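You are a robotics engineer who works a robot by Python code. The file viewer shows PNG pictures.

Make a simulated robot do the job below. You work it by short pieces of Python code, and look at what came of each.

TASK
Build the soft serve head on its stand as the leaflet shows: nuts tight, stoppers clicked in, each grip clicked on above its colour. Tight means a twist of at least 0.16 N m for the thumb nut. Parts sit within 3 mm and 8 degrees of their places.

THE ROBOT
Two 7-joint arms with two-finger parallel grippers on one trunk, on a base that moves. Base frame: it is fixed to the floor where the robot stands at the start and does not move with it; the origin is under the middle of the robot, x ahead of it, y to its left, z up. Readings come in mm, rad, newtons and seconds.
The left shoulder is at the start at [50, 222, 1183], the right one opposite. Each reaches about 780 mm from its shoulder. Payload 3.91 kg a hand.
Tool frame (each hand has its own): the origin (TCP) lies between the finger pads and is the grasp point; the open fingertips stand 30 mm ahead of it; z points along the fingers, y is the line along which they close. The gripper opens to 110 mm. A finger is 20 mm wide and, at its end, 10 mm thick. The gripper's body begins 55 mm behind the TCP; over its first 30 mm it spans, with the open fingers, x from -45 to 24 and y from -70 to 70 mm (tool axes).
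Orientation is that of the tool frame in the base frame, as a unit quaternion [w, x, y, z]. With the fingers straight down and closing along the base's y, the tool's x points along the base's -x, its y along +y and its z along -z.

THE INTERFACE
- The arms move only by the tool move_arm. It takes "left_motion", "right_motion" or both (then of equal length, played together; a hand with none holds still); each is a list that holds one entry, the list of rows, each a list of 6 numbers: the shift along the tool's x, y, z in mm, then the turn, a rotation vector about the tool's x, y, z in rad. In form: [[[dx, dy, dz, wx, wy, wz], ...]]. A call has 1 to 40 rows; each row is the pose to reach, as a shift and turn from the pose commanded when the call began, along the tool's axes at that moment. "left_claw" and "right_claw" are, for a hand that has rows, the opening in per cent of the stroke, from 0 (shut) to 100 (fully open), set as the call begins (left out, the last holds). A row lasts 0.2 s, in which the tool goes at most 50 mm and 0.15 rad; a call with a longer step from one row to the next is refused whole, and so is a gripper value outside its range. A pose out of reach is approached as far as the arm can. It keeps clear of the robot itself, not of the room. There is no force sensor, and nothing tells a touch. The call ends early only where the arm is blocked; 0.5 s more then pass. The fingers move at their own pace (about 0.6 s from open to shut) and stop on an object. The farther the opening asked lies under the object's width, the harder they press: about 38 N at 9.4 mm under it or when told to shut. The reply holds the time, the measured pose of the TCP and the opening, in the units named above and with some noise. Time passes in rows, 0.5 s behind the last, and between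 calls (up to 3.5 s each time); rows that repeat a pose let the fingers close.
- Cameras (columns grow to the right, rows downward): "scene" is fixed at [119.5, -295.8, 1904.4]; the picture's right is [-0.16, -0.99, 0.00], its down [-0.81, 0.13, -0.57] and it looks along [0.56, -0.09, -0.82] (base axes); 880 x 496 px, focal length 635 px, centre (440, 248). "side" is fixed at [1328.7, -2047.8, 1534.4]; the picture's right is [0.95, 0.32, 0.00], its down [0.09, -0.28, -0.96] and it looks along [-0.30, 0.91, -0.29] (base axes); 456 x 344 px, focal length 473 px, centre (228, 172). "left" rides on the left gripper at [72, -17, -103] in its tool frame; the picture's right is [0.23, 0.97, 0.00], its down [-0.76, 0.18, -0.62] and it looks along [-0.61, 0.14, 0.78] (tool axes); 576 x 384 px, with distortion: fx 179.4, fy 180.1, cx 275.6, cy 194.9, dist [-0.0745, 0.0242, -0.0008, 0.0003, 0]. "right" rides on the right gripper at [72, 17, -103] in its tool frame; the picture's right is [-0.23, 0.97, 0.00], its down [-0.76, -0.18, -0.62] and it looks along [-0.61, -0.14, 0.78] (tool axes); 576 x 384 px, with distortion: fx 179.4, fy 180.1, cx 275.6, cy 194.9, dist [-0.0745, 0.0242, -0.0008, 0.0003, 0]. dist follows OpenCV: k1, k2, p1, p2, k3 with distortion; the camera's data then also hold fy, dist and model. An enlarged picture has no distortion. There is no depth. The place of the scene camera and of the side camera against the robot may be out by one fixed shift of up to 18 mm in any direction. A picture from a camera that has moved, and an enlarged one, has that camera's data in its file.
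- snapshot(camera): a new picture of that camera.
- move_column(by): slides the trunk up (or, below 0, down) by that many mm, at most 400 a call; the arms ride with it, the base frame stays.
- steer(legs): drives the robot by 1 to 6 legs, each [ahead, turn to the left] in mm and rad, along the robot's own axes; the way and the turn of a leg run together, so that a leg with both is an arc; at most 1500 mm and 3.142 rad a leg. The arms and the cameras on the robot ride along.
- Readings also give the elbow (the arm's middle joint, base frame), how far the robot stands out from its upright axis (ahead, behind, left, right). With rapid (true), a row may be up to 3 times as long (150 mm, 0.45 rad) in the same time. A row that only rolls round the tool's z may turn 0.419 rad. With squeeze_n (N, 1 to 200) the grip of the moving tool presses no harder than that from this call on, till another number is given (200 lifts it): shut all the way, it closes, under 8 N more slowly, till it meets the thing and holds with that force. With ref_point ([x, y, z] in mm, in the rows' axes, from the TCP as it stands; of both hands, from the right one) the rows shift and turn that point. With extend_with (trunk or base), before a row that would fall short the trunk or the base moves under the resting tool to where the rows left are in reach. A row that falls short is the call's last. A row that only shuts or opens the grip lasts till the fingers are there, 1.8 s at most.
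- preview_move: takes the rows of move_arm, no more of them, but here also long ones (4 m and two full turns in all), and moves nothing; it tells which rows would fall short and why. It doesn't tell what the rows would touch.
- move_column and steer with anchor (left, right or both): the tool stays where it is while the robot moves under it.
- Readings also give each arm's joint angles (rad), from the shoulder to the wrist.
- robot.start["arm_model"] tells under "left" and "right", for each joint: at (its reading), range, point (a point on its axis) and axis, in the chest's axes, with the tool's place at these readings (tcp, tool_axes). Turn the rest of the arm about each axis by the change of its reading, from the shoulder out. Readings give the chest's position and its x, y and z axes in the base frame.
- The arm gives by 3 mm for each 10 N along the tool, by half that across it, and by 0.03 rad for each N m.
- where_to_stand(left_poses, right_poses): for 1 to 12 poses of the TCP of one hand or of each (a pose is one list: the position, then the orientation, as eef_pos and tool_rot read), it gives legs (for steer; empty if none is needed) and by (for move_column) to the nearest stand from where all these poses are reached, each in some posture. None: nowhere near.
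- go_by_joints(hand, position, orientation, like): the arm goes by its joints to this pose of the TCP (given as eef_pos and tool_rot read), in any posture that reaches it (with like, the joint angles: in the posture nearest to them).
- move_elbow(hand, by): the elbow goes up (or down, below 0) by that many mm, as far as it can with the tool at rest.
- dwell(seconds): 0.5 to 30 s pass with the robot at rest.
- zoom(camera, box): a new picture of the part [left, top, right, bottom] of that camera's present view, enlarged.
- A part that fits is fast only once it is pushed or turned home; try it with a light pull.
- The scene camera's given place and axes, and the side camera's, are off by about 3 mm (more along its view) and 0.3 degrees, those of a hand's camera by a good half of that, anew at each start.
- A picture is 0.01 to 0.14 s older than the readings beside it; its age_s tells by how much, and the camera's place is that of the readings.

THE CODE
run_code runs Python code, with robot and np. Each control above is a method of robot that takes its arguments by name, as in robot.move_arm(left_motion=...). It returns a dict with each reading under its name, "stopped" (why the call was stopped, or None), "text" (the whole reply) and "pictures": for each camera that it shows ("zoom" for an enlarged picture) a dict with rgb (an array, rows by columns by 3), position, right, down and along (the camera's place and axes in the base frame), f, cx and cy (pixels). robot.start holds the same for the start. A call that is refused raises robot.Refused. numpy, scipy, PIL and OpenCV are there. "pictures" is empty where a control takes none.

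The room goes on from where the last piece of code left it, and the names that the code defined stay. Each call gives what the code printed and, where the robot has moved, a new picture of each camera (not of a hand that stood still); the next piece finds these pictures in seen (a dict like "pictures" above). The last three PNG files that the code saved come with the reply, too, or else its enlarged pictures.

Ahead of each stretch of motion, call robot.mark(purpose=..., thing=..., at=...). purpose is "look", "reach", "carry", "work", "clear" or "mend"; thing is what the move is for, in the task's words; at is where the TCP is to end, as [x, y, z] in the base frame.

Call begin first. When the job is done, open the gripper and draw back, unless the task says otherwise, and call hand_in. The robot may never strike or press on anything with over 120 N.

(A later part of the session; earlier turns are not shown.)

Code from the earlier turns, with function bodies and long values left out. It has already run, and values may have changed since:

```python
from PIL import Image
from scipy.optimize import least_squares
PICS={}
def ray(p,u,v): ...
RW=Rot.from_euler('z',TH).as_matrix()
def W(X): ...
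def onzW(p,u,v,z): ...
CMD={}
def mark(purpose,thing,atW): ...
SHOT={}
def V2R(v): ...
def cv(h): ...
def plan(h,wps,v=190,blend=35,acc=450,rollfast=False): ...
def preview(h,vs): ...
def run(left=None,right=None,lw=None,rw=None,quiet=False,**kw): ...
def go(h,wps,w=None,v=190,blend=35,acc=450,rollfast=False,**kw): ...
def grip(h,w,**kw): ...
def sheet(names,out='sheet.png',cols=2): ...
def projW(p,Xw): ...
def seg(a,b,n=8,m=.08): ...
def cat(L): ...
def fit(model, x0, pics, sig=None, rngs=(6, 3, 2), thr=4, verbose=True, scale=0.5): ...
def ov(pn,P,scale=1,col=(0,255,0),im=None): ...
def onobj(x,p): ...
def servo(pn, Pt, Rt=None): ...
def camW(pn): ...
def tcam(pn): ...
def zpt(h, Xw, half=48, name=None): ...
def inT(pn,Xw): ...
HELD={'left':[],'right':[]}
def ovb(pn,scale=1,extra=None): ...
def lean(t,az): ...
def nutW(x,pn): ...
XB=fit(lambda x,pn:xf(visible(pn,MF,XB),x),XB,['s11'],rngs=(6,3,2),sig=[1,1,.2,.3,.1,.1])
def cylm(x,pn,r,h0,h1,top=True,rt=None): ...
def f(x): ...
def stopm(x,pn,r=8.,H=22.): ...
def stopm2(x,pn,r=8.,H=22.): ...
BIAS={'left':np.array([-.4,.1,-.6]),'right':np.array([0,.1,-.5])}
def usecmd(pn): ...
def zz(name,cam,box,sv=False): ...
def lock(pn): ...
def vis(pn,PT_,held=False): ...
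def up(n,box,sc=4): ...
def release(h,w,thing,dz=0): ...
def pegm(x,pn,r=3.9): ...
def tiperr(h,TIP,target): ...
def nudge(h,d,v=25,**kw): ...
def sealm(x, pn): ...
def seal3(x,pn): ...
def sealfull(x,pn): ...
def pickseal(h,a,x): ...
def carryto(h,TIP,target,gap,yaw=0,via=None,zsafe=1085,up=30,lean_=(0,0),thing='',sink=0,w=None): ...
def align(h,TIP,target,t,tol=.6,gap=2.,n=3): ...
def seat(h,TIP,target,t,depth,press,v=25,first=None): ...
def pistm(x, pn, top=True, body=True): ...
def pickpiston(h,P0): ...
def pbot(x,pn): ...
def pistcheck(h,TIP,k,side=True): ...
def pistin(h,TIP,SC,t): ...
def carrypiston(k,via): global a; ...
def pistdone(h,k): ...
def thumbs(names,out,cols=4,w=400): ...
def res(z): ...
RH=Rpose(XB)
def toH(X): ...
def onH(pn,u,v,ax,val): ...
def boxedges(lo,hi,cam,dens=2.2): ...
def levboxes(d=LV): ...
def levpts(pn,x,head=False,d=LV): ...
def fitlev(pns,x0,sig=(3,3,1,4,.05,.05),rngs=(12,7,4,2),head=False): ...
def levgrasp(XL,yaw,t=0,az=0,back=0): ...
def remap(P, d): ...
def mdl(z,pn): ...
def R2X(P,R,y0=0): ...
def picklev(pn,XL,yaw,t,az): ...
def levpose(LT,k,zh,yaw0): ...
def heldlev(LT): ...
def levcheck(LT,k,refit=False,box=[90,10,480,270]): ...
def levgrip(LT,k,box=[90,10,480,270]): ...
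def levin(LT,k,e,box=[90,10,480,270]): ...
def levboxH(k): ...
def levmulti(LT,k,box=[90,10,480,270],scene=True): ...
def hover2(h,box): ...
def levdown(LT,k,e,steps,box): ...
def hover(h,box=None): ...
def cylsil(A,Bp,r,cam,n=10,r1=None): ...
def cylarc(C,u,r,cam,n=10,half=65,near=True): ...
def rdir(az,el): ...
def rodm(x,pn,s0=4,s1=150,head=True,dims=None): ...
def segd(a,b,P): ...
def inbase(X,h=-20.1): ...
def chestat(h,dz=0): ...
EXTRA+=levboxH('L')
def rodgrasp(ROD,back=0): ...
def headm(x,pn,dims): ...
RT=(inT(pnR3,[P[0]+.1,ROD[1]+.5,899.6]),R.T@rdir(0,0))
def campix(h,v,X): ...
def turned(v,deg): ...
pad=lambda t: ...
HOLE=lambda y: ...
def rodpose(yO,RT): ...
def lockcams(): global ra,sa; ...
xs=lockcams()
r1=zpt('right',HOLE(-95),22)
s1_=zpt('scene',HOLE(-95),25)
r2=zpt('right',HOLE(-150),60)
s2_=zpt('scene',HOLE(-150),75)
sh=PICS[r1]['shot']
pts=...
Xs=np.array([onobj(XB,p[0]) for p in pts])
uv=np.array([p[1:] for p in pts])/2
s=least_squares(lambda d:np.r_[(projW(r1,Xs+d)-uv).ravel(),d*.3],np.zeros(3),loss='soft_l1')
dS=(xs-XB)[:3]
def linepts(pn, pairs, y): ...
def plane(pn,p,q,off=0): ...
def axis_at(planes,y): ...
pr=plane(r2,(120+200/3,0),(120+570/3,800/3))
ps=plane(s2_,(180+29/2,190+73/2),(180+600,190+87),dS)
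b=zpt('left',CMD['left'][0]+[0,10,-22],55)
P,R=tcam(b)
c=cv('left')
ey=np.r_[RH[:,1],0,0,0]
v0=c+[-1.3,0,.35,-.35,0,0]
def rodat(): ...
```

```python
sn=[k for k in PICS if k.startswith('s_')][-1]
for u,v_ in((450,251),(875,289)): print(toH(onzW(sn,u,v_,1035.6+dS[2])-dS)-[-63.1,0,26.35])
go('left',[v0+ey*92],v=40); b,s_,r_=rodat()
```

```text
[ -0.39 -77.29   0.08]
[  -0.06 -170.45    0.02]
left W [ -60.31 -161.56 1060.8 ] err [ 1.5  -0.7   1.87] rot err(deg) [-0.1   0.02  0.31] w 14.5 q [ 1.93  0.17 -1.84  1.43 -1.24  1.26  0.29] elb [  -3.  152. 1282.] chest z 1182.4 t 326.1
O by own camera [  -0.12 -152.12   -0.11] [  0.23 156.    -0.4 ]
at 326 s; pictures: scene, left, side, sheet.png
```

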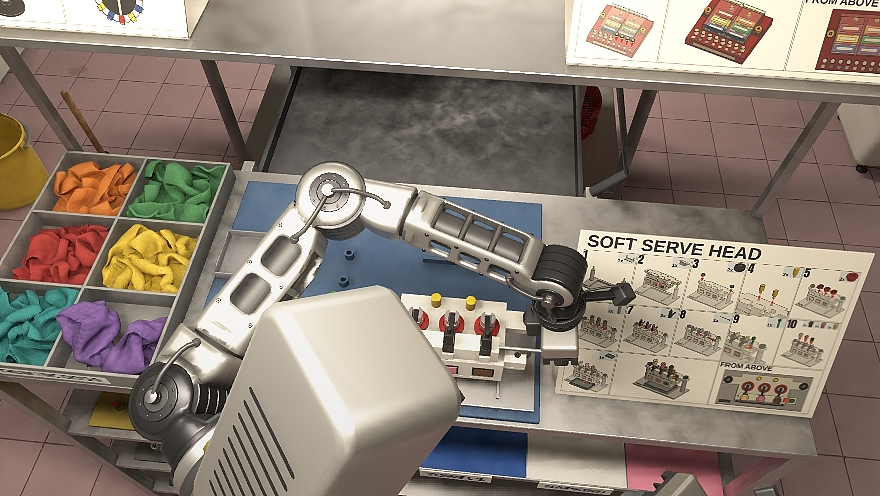

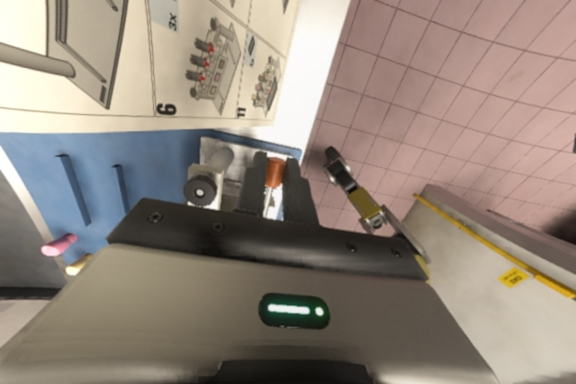

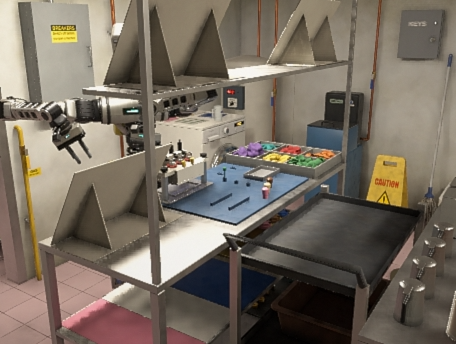

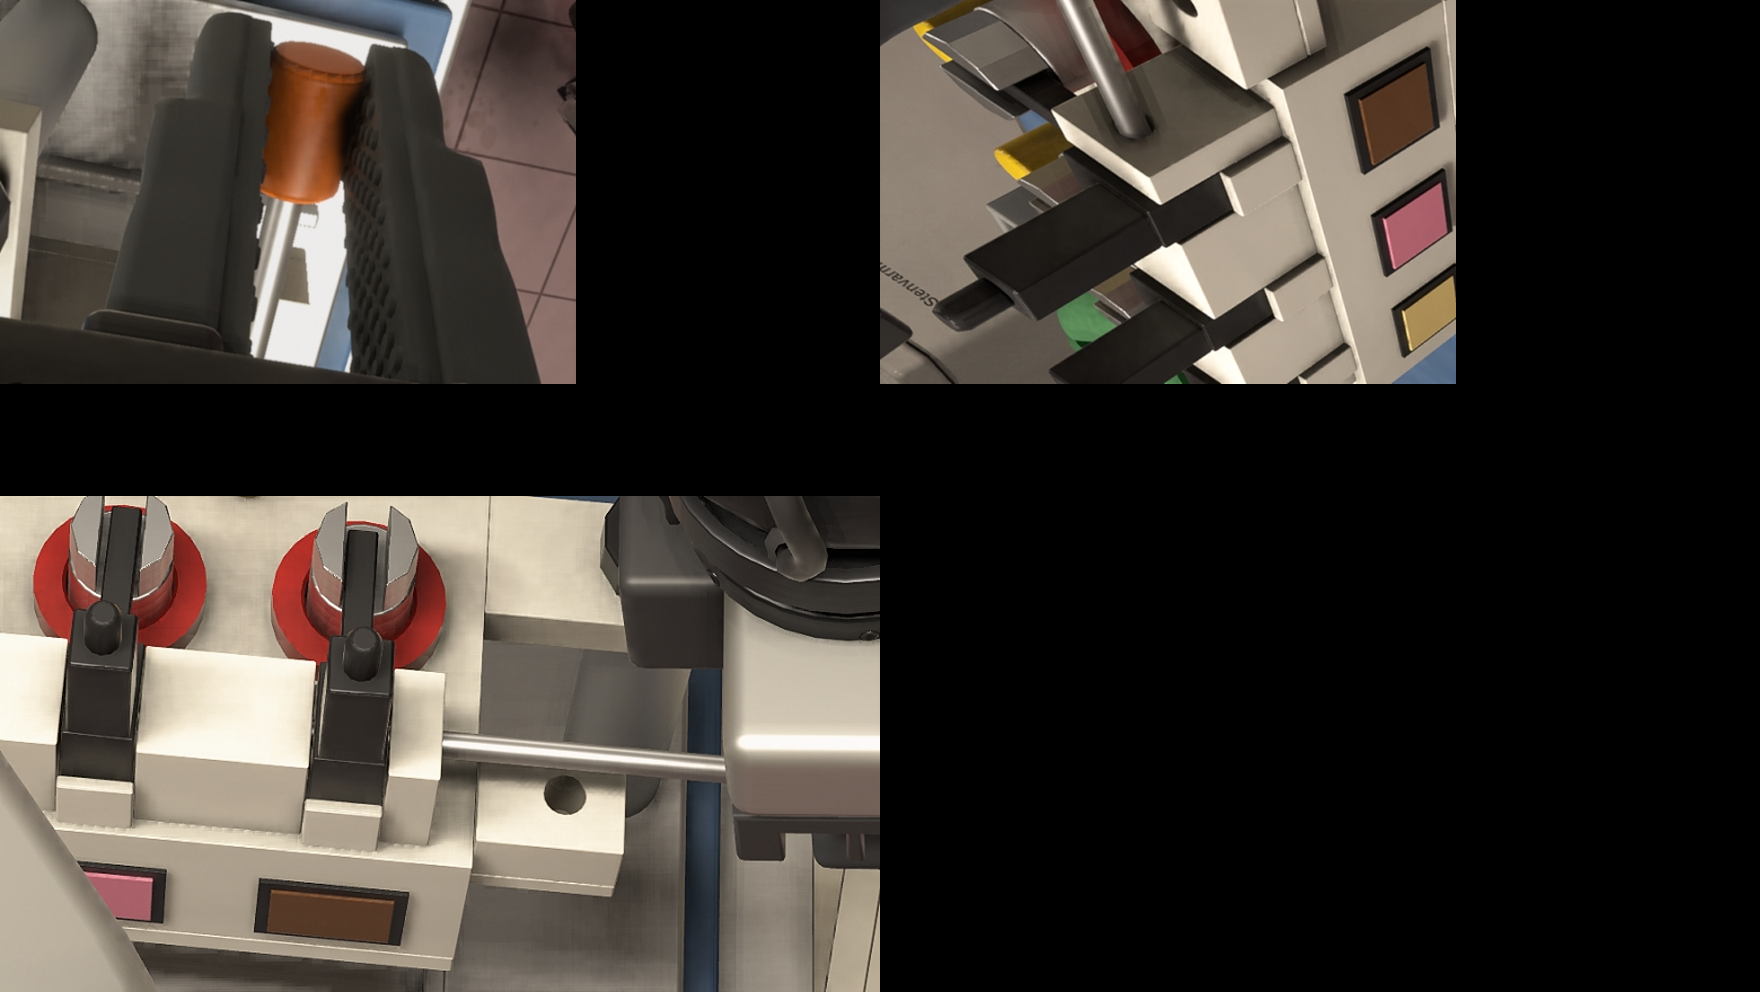

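```python
v0=v0+[0,0,-.6,0,0,0]
go('left',[v0+ey*159],v=40)
b=zpt('left',CMD['left'][0]+[0,10,-22],65); r_=zpt('right',HOLE(-75)+[0,0,25],45); d_=zpt('side',HOLE(0)+[0,0,20],30); sheet([b,r_,d_])
a,P,R=hover('left',[120,60,420,260]); print('O',toH(P+R@RT[0])-[-63.1,0,26.35])
```

```text
left W [ -60.38  -95.68 1059.6 ] err [ 1.64 -1.82  1.31] rot err(deg) [-0.1   0.01  0.15] w 14.5 q [ 1.98  0.38 -1.85  1.74 -1.28  1.23  0.39] elb [  23.  211. 1291.] chest z 1182.4 t 328.2
fit [   2.19    1.68 1008.27   -0.01   -0.05   -0.08] | l_251 50/53 med 0.17
tool [ -62.48  -95.58 1059.49] minus cmd [-0.46 -1.72  1.2 ] [-0.13  0.04  0.31]
O [ -0.55 -86.28   0.13]
at 328 s; pictures: scene, left, side, sheet.png
```

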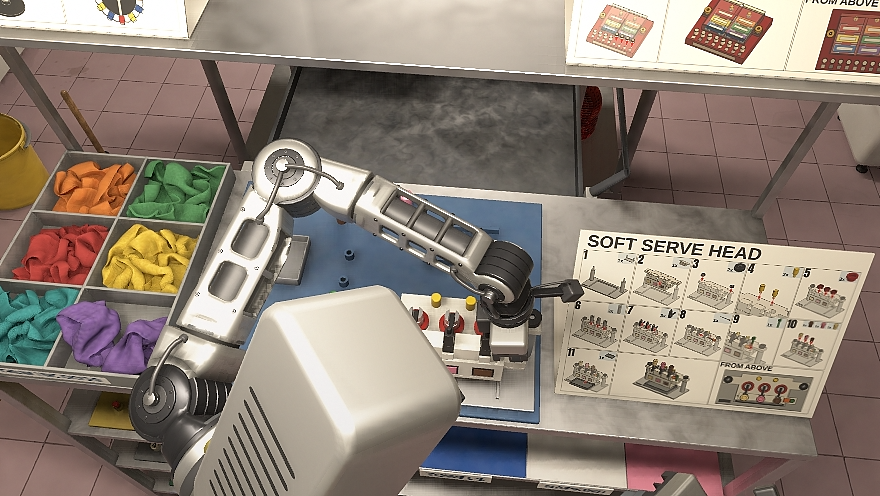

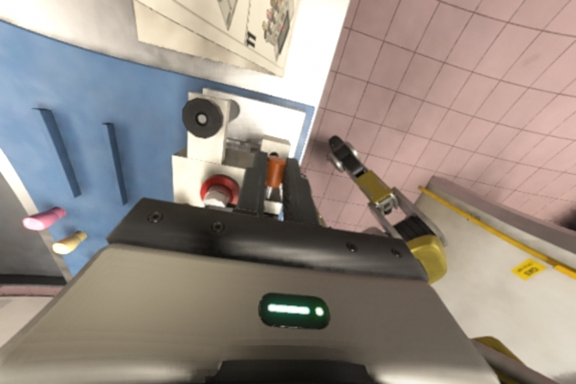

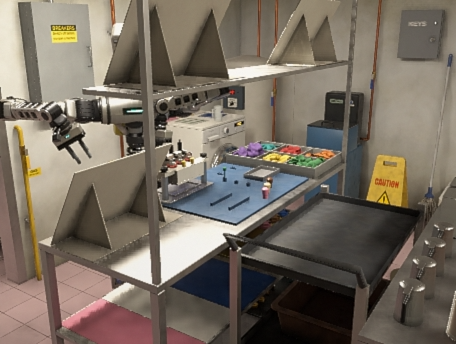

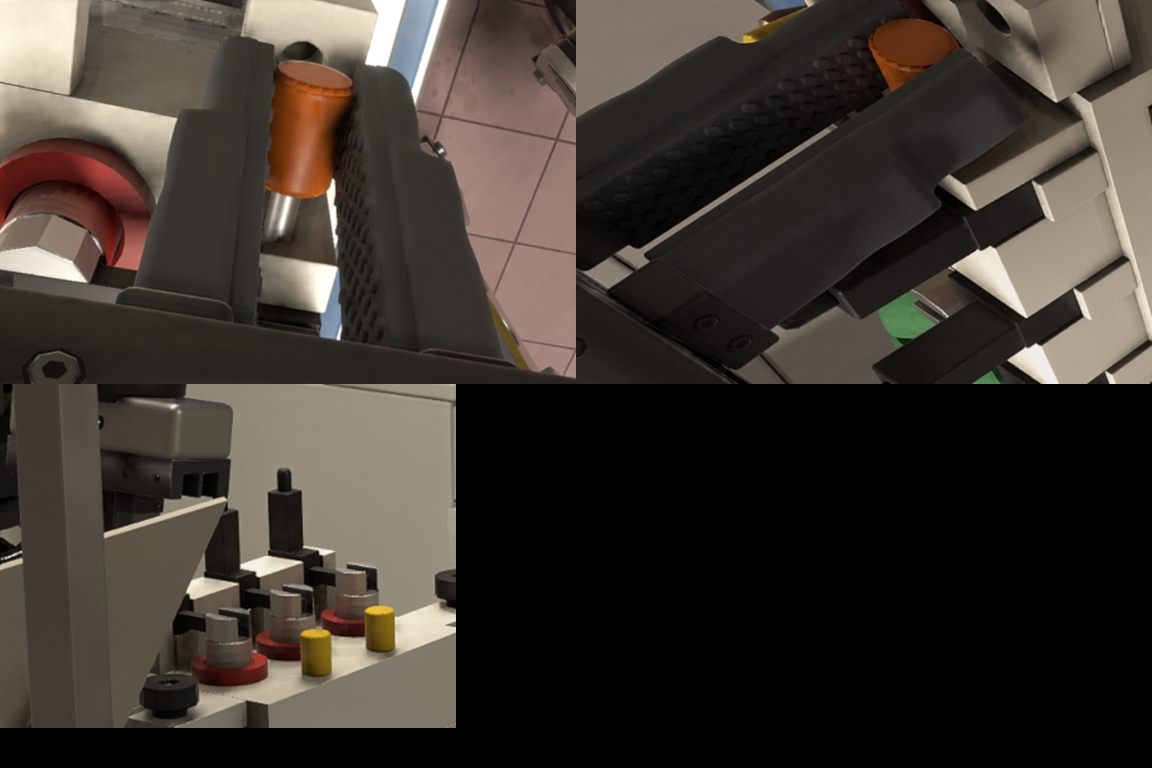

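```python
go('left',[v0+ey*(159+11.3+1.2)],v=22)
a,P,R=hover('left',[120,60,420,260]); print('O',toH(P+R@RT[0])-[-63.1,0,26.35])
b=zpt('left',CMD['left'][0]+[0,10,-22],65); r_=zpt('right',HOLE(-75)+[0,0,25],45); d_=zpt('side',HOLE(70)+[0,0,10],16); sheet([b,r_,d_])
```

```text
left W [ -62.59  -83.03 1058.3 ] err [-0.54 -1.67  0.02] rot err(deg) [-0.03  0.1   0.15] w 14.5 q [ 1.99  0.42 -1.86  1.79 -1.29  1.23  0.4 ] elb [  24.  224. 1290.] chest z 1182.4 t 329.3
fit [   0.92    2.71 1008.93    0.21   -0.04   -0.09] | l_252 77/84 med 0.16
tool [ -62.33  -83.83 1059.22] minus cmd [-0.28 -2.47  0.94] [-0.03  0.23  0.24]
O [ -0.44 -74.48  -0.12]
at 329 s; pictures: scene, left, side, sheet.png
```

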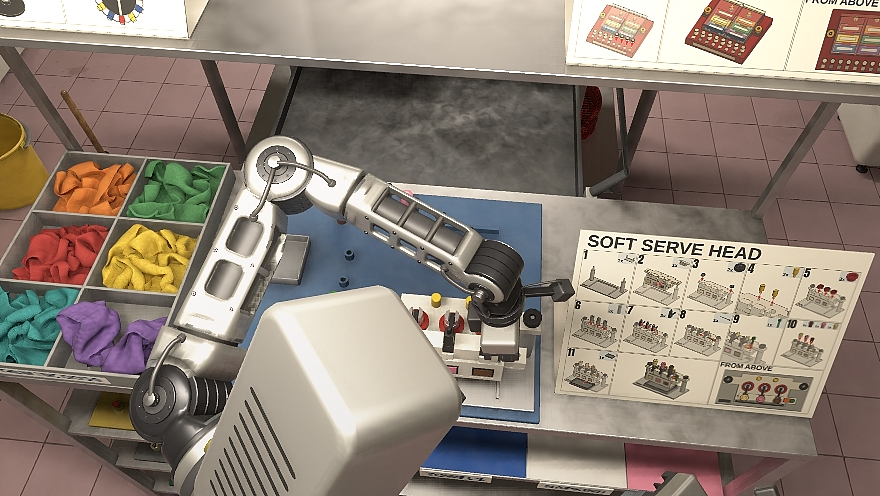

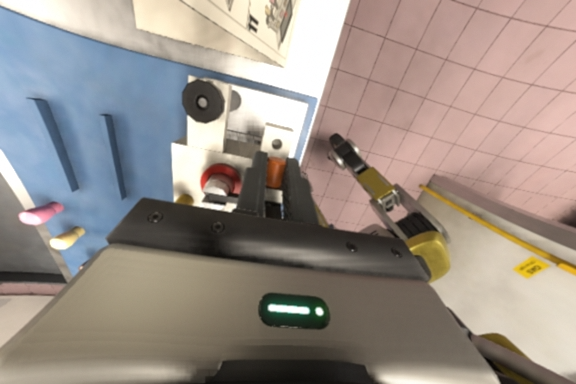

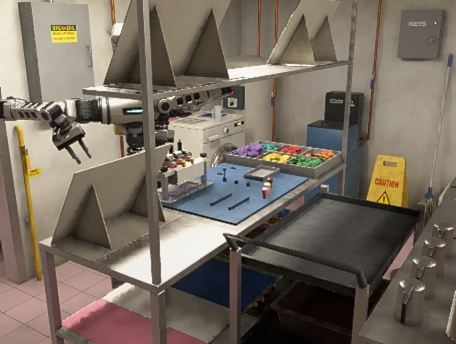

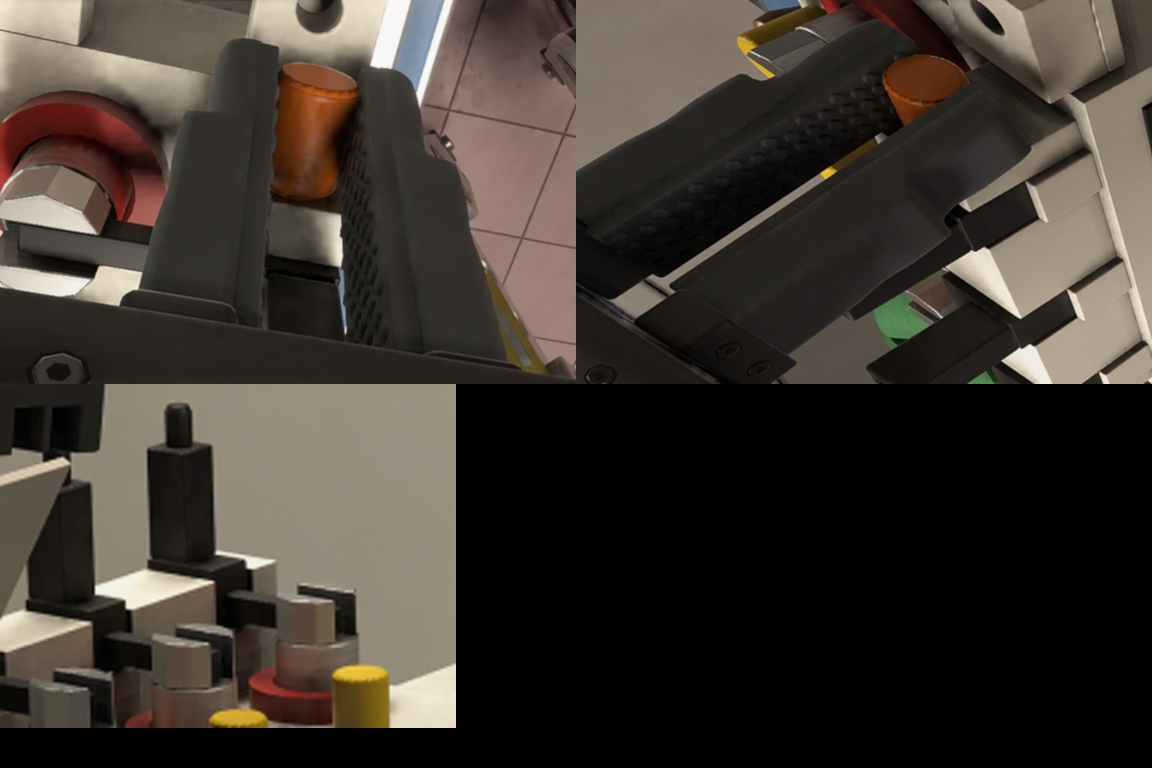

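```python
release('left',32,'pivot rod'); HELD['left']=[]; EXTRA.append(([-71,-97,18],[-55,-75,34.5]))
PIN=np.array([49.9,211.5,951.])
vg=np.r_[PIN[:2],967,90,0,0]; vh=vg+[0,0,24,0,0,0]; vh[:3]-=BIAS['left']; c=cv('left'); mark('reach','pin',vg[:3])
tr=plan('left',[c+[0,-3,88,0,0,0],np.r_[30,170,1125,90,0,0],np.r_[vh[:2],1050,vh[3:]],vh],blend=[12,60,25,0],v=[130,230,200,130])
preview('left',tr); print(min(min(v[2] for v in tr if -72<v[1]<100),2000)); run(left=tr)
def pinm(x,pn,rh=8.,hh=13.,rs=4.,sh=(16,36)):
    cam=camW(pn); u=np.array([0,0,1.]); T=np.array(x[:3])
    return cat([cylsil(T-u*(hh-1),T-u*1.5,rh,cam,8),cylarc(T-u*.4,u,rh-.4,cam,12,70,near=False),cylarc(T-u*(hh-.2),u,rh-.1,cam,12,70),cylsil(T-u*sh[1],T-u*(sh[0]+8),rs,cam,8)])
pnP=zpt('left',PIN-[0,0,22],55)
z=fit(lambda z,pn:pinm(z,pn,*z[3:]),np.r_[PIN,8,13,4],[pnP,'pin2','pB1'],sig=[3,3,1,.5,1,.5],rngs=(16,9,5,3),scale=1.5)
x=fit(lambda x,pn:pinm(x,pn,*z[3:]),z[:3],[pnP],sig=[3,3,.3],rngs=(14,8,4,2))
sa=zpt('scene',HOLE(-75),40); r_=zpt('right',HOLE(-85),30)
sheet([ov(pnP,pinm(x,pnP,*z[3:])[0]),ov('pin2',pinm(z,'pin2',*z[3:])[0]),r_,sa])
```

```text
preview left every row is in reach
1132.354686831743
left W [ 52.08 210.84 990.1 ] err [ 0.98 -0.16 -0.1 ] rot err(deg) [-0.27  0.21  0.13] w 32.4 q [ 1.97  1.43 -2.01  2.18 -1.55  1.5  -0.16] elb [ -16.  492. 1200.] chest z 1182.8 t 333.6
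fit [ 49.43 211.86 951.22   7.9   12.95   3.87] | l_256 31/56 med 0.80; pin2 48/56 med 0.53; pB1 16/56 med 1.06
fit [ 49.32 212.03 951.8 ] | l_256 48/56 med 0.37
at 334 s; pictures: scene, left, side, sheet.png
```

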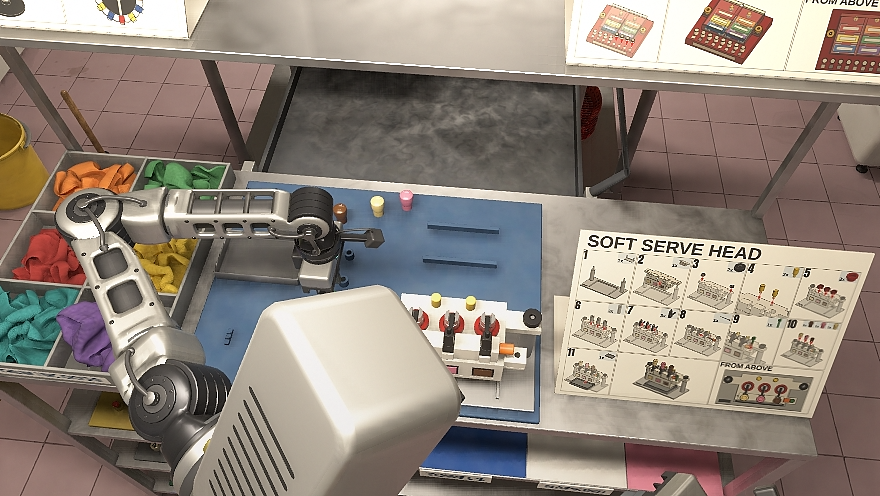

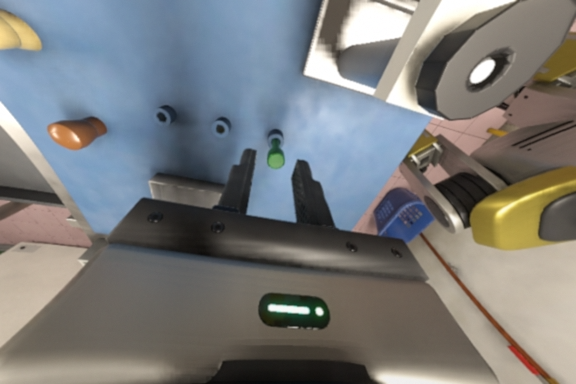

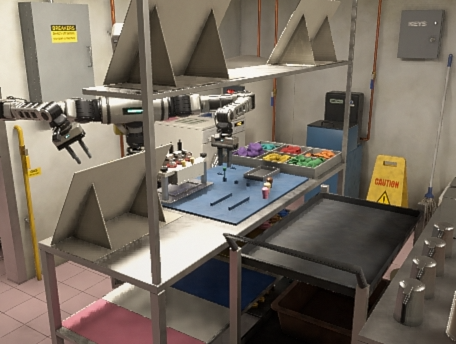

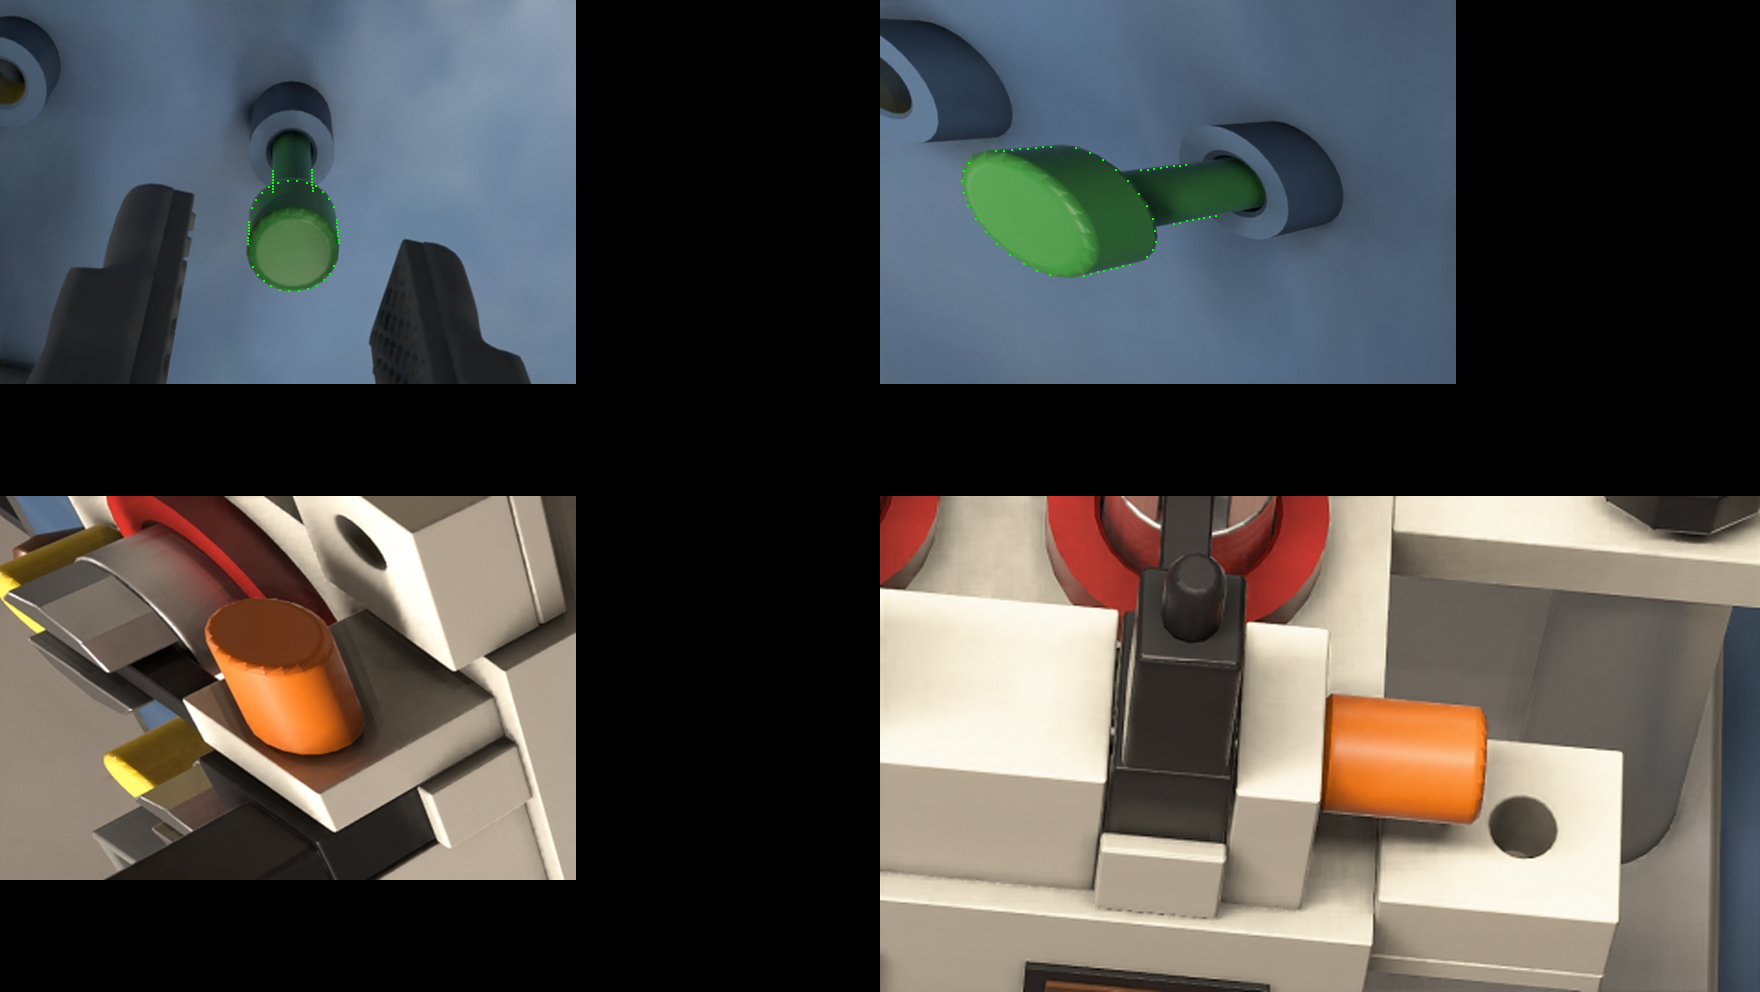

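```python
zz('gr3','left',[0,0,130,170])
PD=z[3:]; vg=servo(pnP,[x[0],x[1],x[2]+15.5]); print(vg-cv('left'))
go('left',[vg],v=70); grip('left',0,squeeze_n=200)
b=zpt('left',PIN-[0,0,25],50)
def shaftm(x,pn):
    cam=camW(pn); u=np.array([0,0,1.]); T=np.array(x[:3])
    return cat([cylsil(T-u*41,T-u*26,PD[2],cam,10),cylarc(T-u*12.8,u,7.8,cam,10,45),cylarc(T-u*.4,u,7.5,cam,8,35,near=False)])
x2=fit(shaftm,x,[b],sig=[2,2,.3],rngs=(12,7,4,2)); PTOP=inT(b,x2); TIP=inT(b,x2-[0,0,60.5]); print(PTOP,TIP)
sheet([ov(b,shaftm(x2,b)[0])],cols=1)
```

```text
[ -1.24   0.75 -21.86   0.     0.     0.  ]
left W [ 50.65 210.77 968.2 ] err [ 0.8  -0.98 -0.14] rot err(deg) [-0.25  0.05  0.2 ] w 32.4 q [ 1.91  1.42 -2.03  2.18 -1.6   1.44 -0.15] elb [ -15.  490. 1197.] chest z 1182.8 t 334.5
left W [ 50.7  210.99 967.9 ] err [ 0.84 -0.76 -0.44] rot err(deg) [-0.25  0.05  0.2 ] w 14.3 q [ 1.91  1.42 -2.03  2.18 -1.6   1.44 -0.15] elb [ -15.  490. 1197.] chest z 1182.8 t 335.1
fit [ 50.24 210.48 951.74] | l_259 27/38 med 0.61
[-1.15  0.09 14.91] [-1.37  0.02 75.41]
at 335 s; pictures: scene, left, side, sheet.png
```

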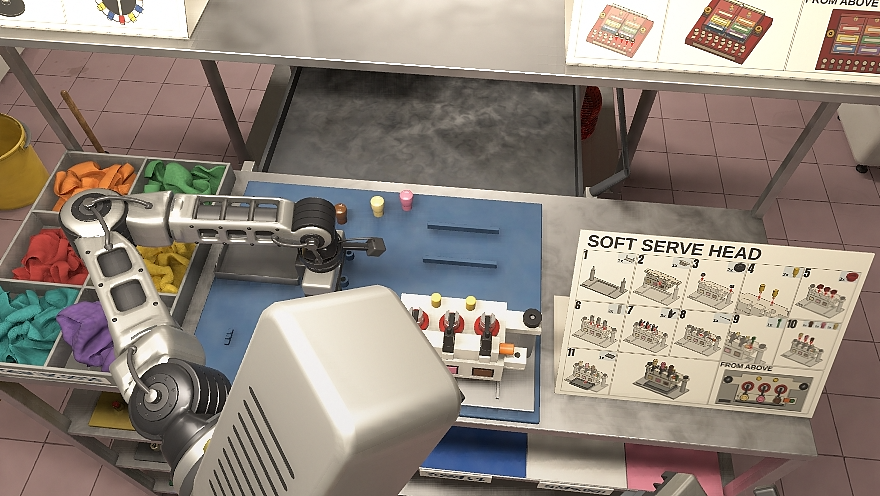

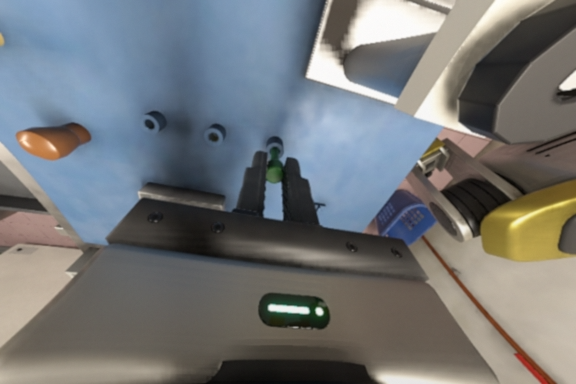

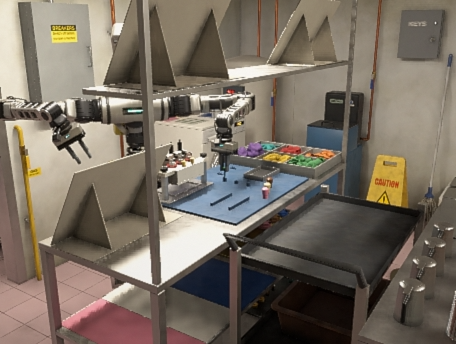

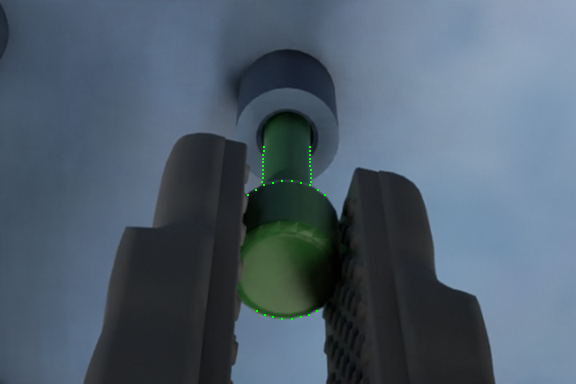

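```python
TH_=onobj(XB,[-63,-104.5,6]); BIAS['left']=np.array([-.4,-.5,.7])
v=np.r_[0,0,0,90,0,0.]; v[:3]=TH_+[0,0,4.5]-V2R(v)@TIP-BIAS['left']; print(v); c=cv('left'); mark('carry','pin',v[:3]-[0,0,21])
tr=plan('left',[c+[0,0,45,0,0,0],np.r_[35,195,1137,90,0,0],np.r_[-8,-75,1140,90,0,0],np.r_[v[0],v[1]-2,1138,90,0,0],v],blend=[12,35,25,14,0],v=[80,200,220,160,80])
preview('left',tr); print([np.round(t[:3]) for t in tr if 100<t[1]<200]); run(left=tr); HELD['left']=[([-10,-9,14],[8,9,30]),([-6,-5,28],[4,5,77])]
t,a=tiperr('left',TIP,TH_)
b=zpt('left',TH_+[0,0,10],32); r_=zpt('right',TH_+[0,0,12],24); sa=zpt('scene',TH_+[0,0,12],25); sheet([ovb(a),b,r_,sa])
```

```text
[ -61.14 -103.84 1094.4    90.      0.      0.  ]
preview left every row is in reach
[array([  35.,  188., 1128.]), array([  29.,  158., 1137.]), array([  23.,  118., 1138.])]
left W [ -61.38 -105.57 1095.2 ] err [-0.24 -1.73  0.8 ] rot err(deg) [-0.25  0.05  0.2 ] w 14.3 q [ 2.02  0.25 -1.82  1.51 -1.13  1.47  0.28] elb [   1.  176. 1303.] chest z 1182.8 t 339.3
fit [   1.3     3.34 1008.41    0.09   -0.03   -0.1 ] | l_260 64/70 med 0.22
tool [ -61.66 -105.21 1096.1 ] minus cmd [-0.52 -1.37  1.7 ] [-0.34 -0.02  0.25]
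tip - target [-0.09 -1.31  5.49]
at 339 s; pictures: scene, left, side, sheet.png
```

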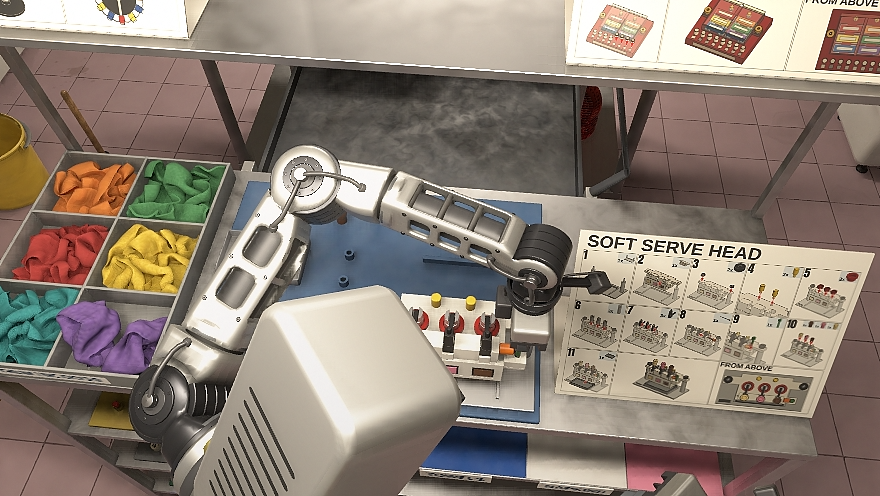

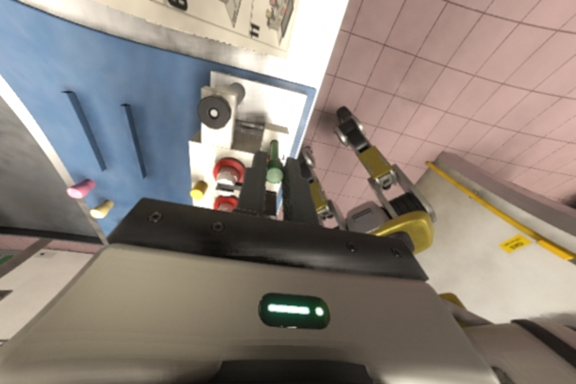

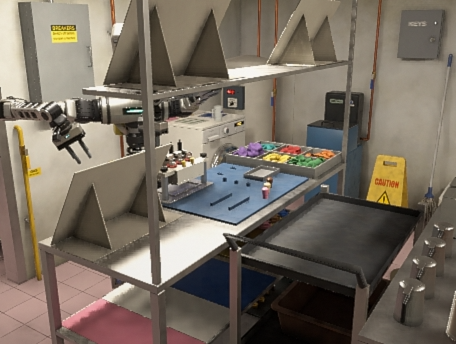

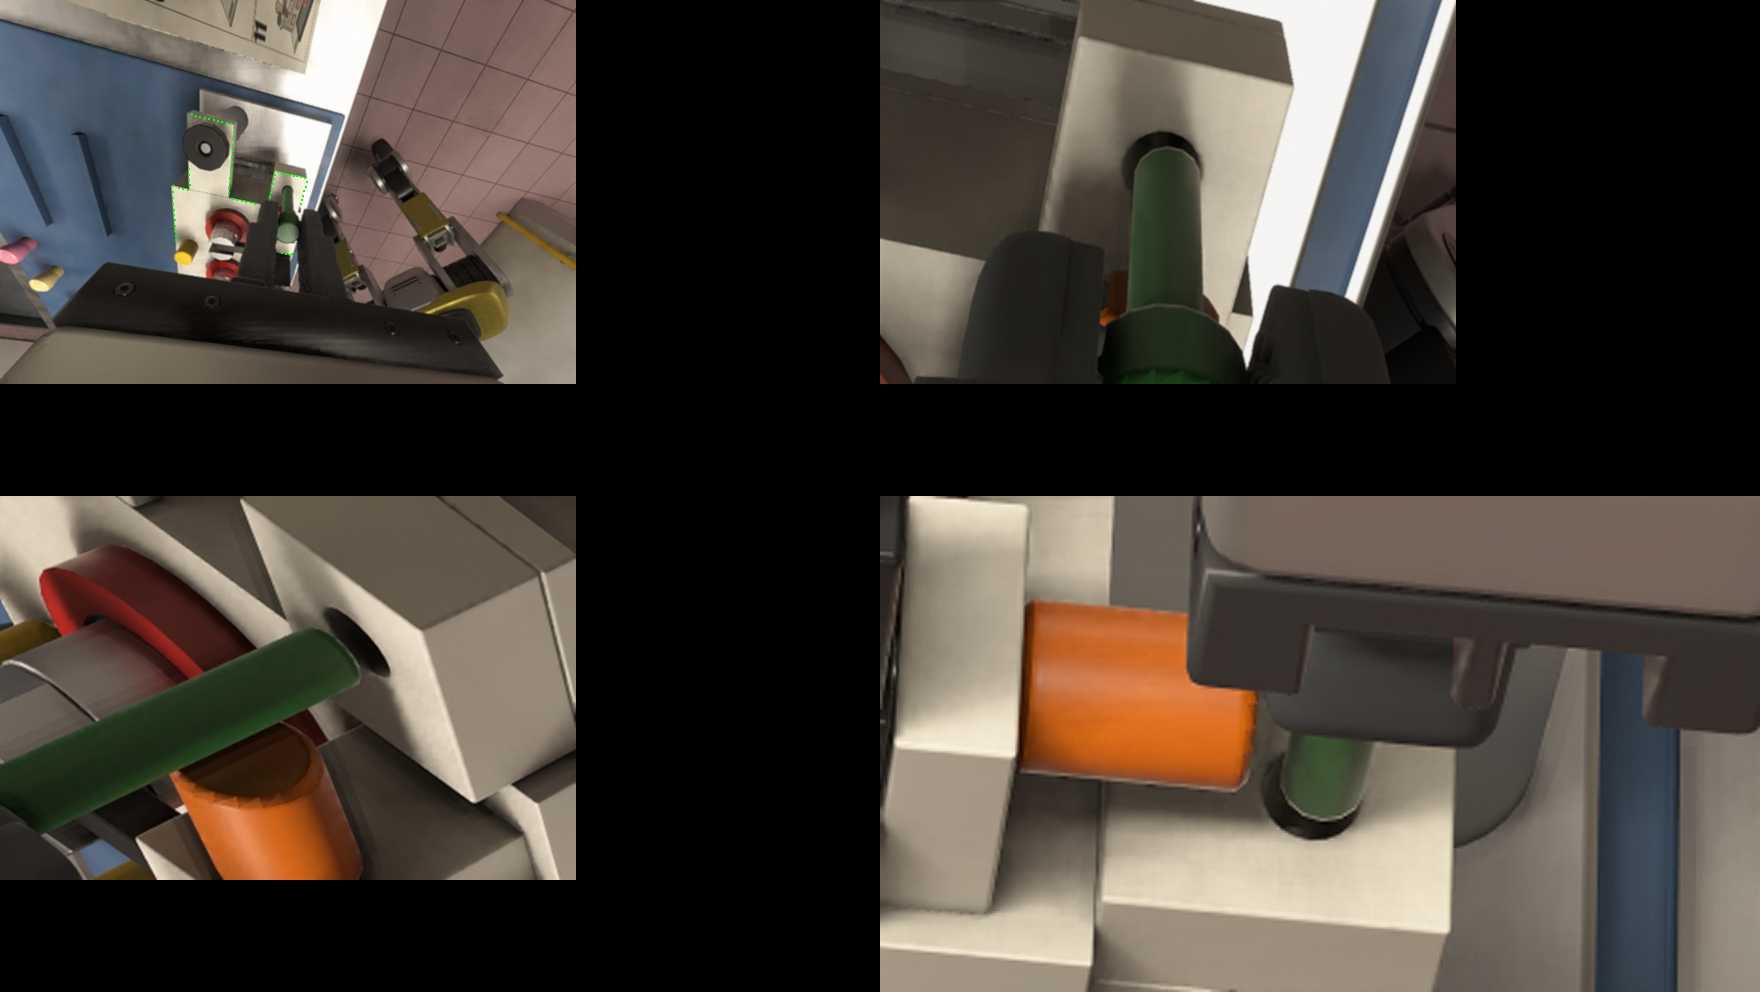

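```python
zu=np.array([0,0,1.]); OFFS={}
def holem(d,pn):
    cam=camW(pn); C=TH_+d; L=[cylarc(C,zu,4.6,cam,14,60)]
    V=[onobj(XB,p)+d for p in([-76,-86,6],[-76,-118,6],[-50,-118,6])]
    return cat(L+[seg(V[0],V[1],8,.3),seg(V[1],V[2],8,.3)])
for pn in(b,r_,sa):
    OFFS[pn]=fit(holem,np.zeros(3)+(dS if pn==sa else 0),[pn],sig=[1.5,1.5,.3],rngs=(20,12,6,3))
def ptipm(x,pn):
    cam=camW(pn); C=np.array(x)+OFFS[pn]; return cat([cylarc(C,zu,3.9,cam,12,65),cylsil(C+zu*1.5,C+zu*9,3.9,cam,6)])
xp=fit(ptipm,TH_+t,[b,r_,sa],sig=[1.5,1.5,3],rngs=(14,8,4,3)); print(xp-TH_, inT(b,xp+OFFS[b]))
sheet([ov(p,np.r_[holem(OFFS[p],p)[0],ptipm(xp,p)[0]]) for p in(b,r_,sa)])
```

```text
fit [-0.06 -0.23 -0.06] | l_261 20/30 med 0.28
fit [-0.17 -1.81  1.14] | r_262 29/30 med 0.25
fit [ 0.31 -0.05 -0.82] | s_263 30/30 med 0.32
fit [ -61.97 -103.6  1018.91] | l_261 17/24 med 0.59; r_262 17/24 med 0.71; s_263 21/24 med 0.57
[-0.41 -0.63  3.72] [-1.84  0.4  77.24]
at 339 s; pictures: sheet.png
```

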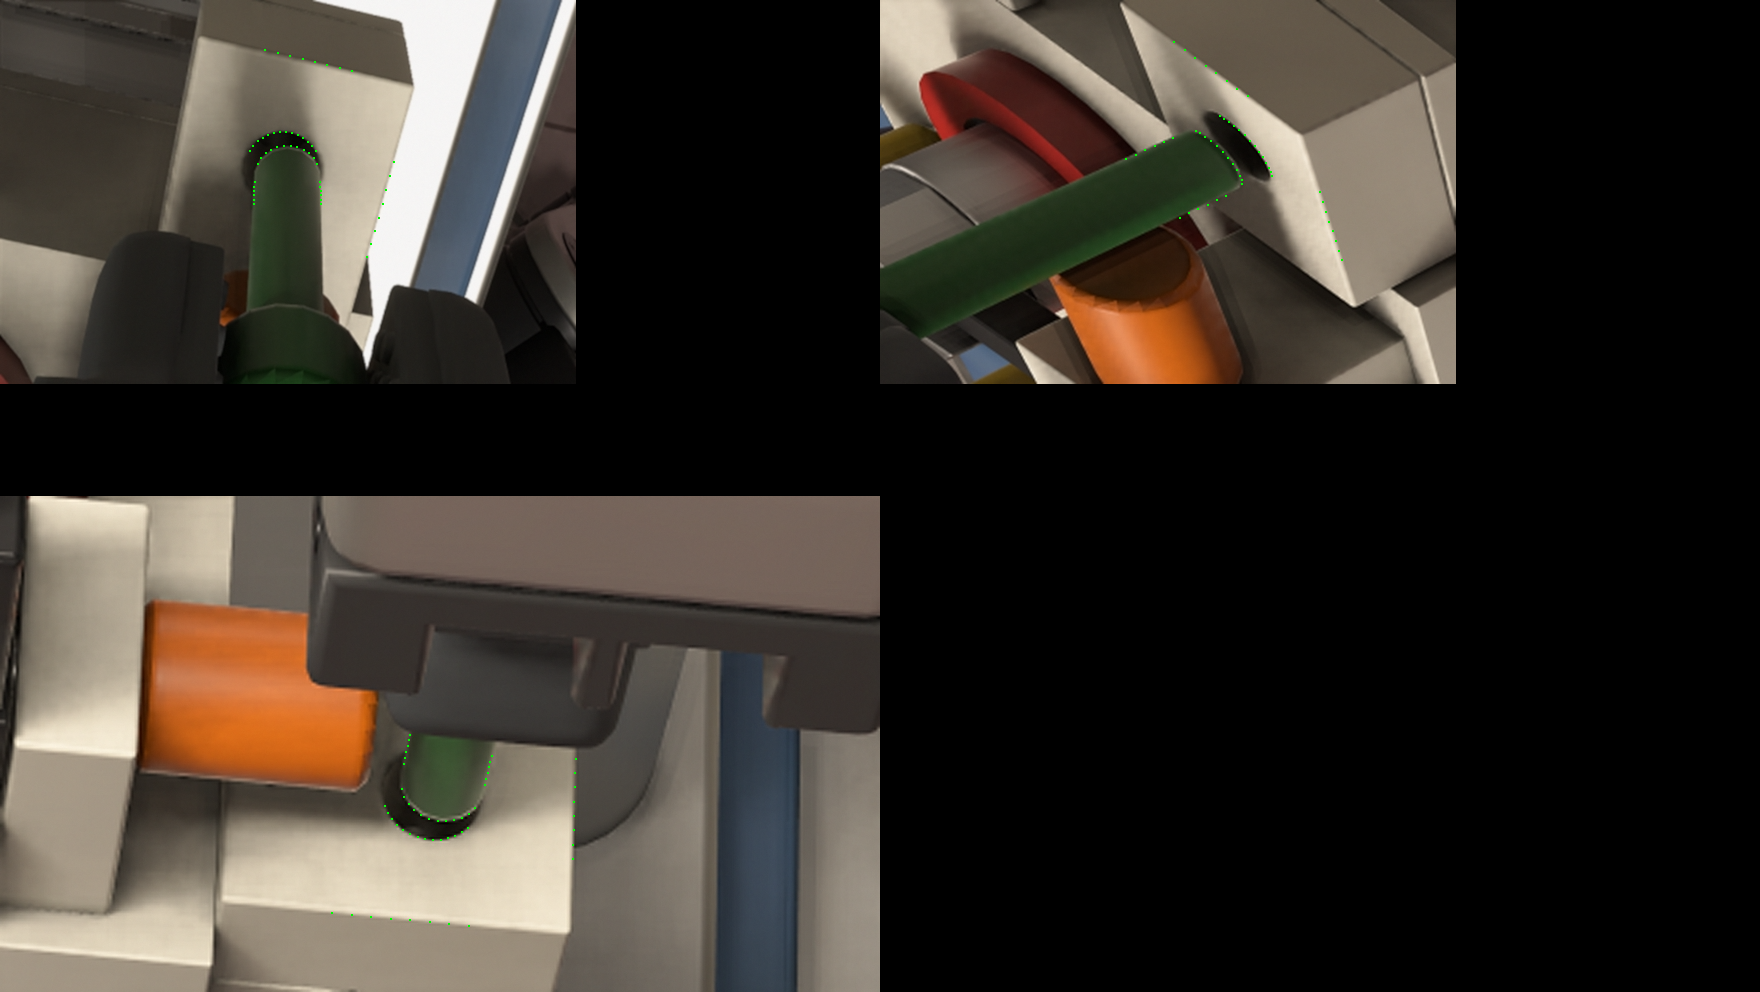

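```python
TIP=inT(b,xp+OFFS[b]); t=xp-TH_; c=cv('left')
go('left',[c+[-t[0],-t[1],-1.5,0,0,0],c+[-t[0],-t[1],-t[2]-4,0,0,0]],v=18,blend=.6)
t,a=tiperr('left',TIP,TH_)
if t[2]<-2:
    nudge('left',[-t[0]*.4,-t[1]*.4,-t[2]-17.3],v=25); t,a=tiperr('left',TIP,TH_)
b=zpt('left',TH_+[0,0,20],45); r_=zpt('right',TH_+[0,0,22],30); sa=zpt('scene',TH_+[0,0,12],25); sheet([ovb(a),b,r_,sa])
```

```text
left W [ -59.75 -102.76 1087.8 ] err [0.99 0.45 1.11] rot err(deg) [-0.25  0.05  0.2 ] w 14.3 q [ 2.01  0.25 -1.83  1.52 -1.14  1.46  0.29] elb [   0.  176. 1300.] chest z 1182.8 t 340.3
fit [   1.87    1.79 1009.48    0.15   -0.04   -0.09] | l_264 62/68 med 0.21
tool [ -60.72 -104.15 1088.31] minus cmd [ 0.01 -0.95  1.62] [-0.26  0.02  0.28]
tip - target [ 0.41  0.31 -4.13]
left W [ -61.7  -103.58 1075.  ] err [-0.8  -0.26  1.49] rot err(deg) [-0.25  0.05  0.2 ] w 14.3 q [ 1.99  0.25 -1.84  1.54 -1.16  1.43  0.3 ] elb [   5.  177. 1295.] chest z 1182.9 t 341.2
fit [   2.65    2.97 1007.68    0.04   -0.04   -0.06] | l_265 61/66 med 0.15
tool [ -61.8  -104.3  1075.03] minus cmd [-0.91 -0.98  1.52] [-0.28 -0.1   0.3 ]
tip - target [ -0.52   0.13 -17.41]
at 341 s; pictures: scene, left, side, sheet.png
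```

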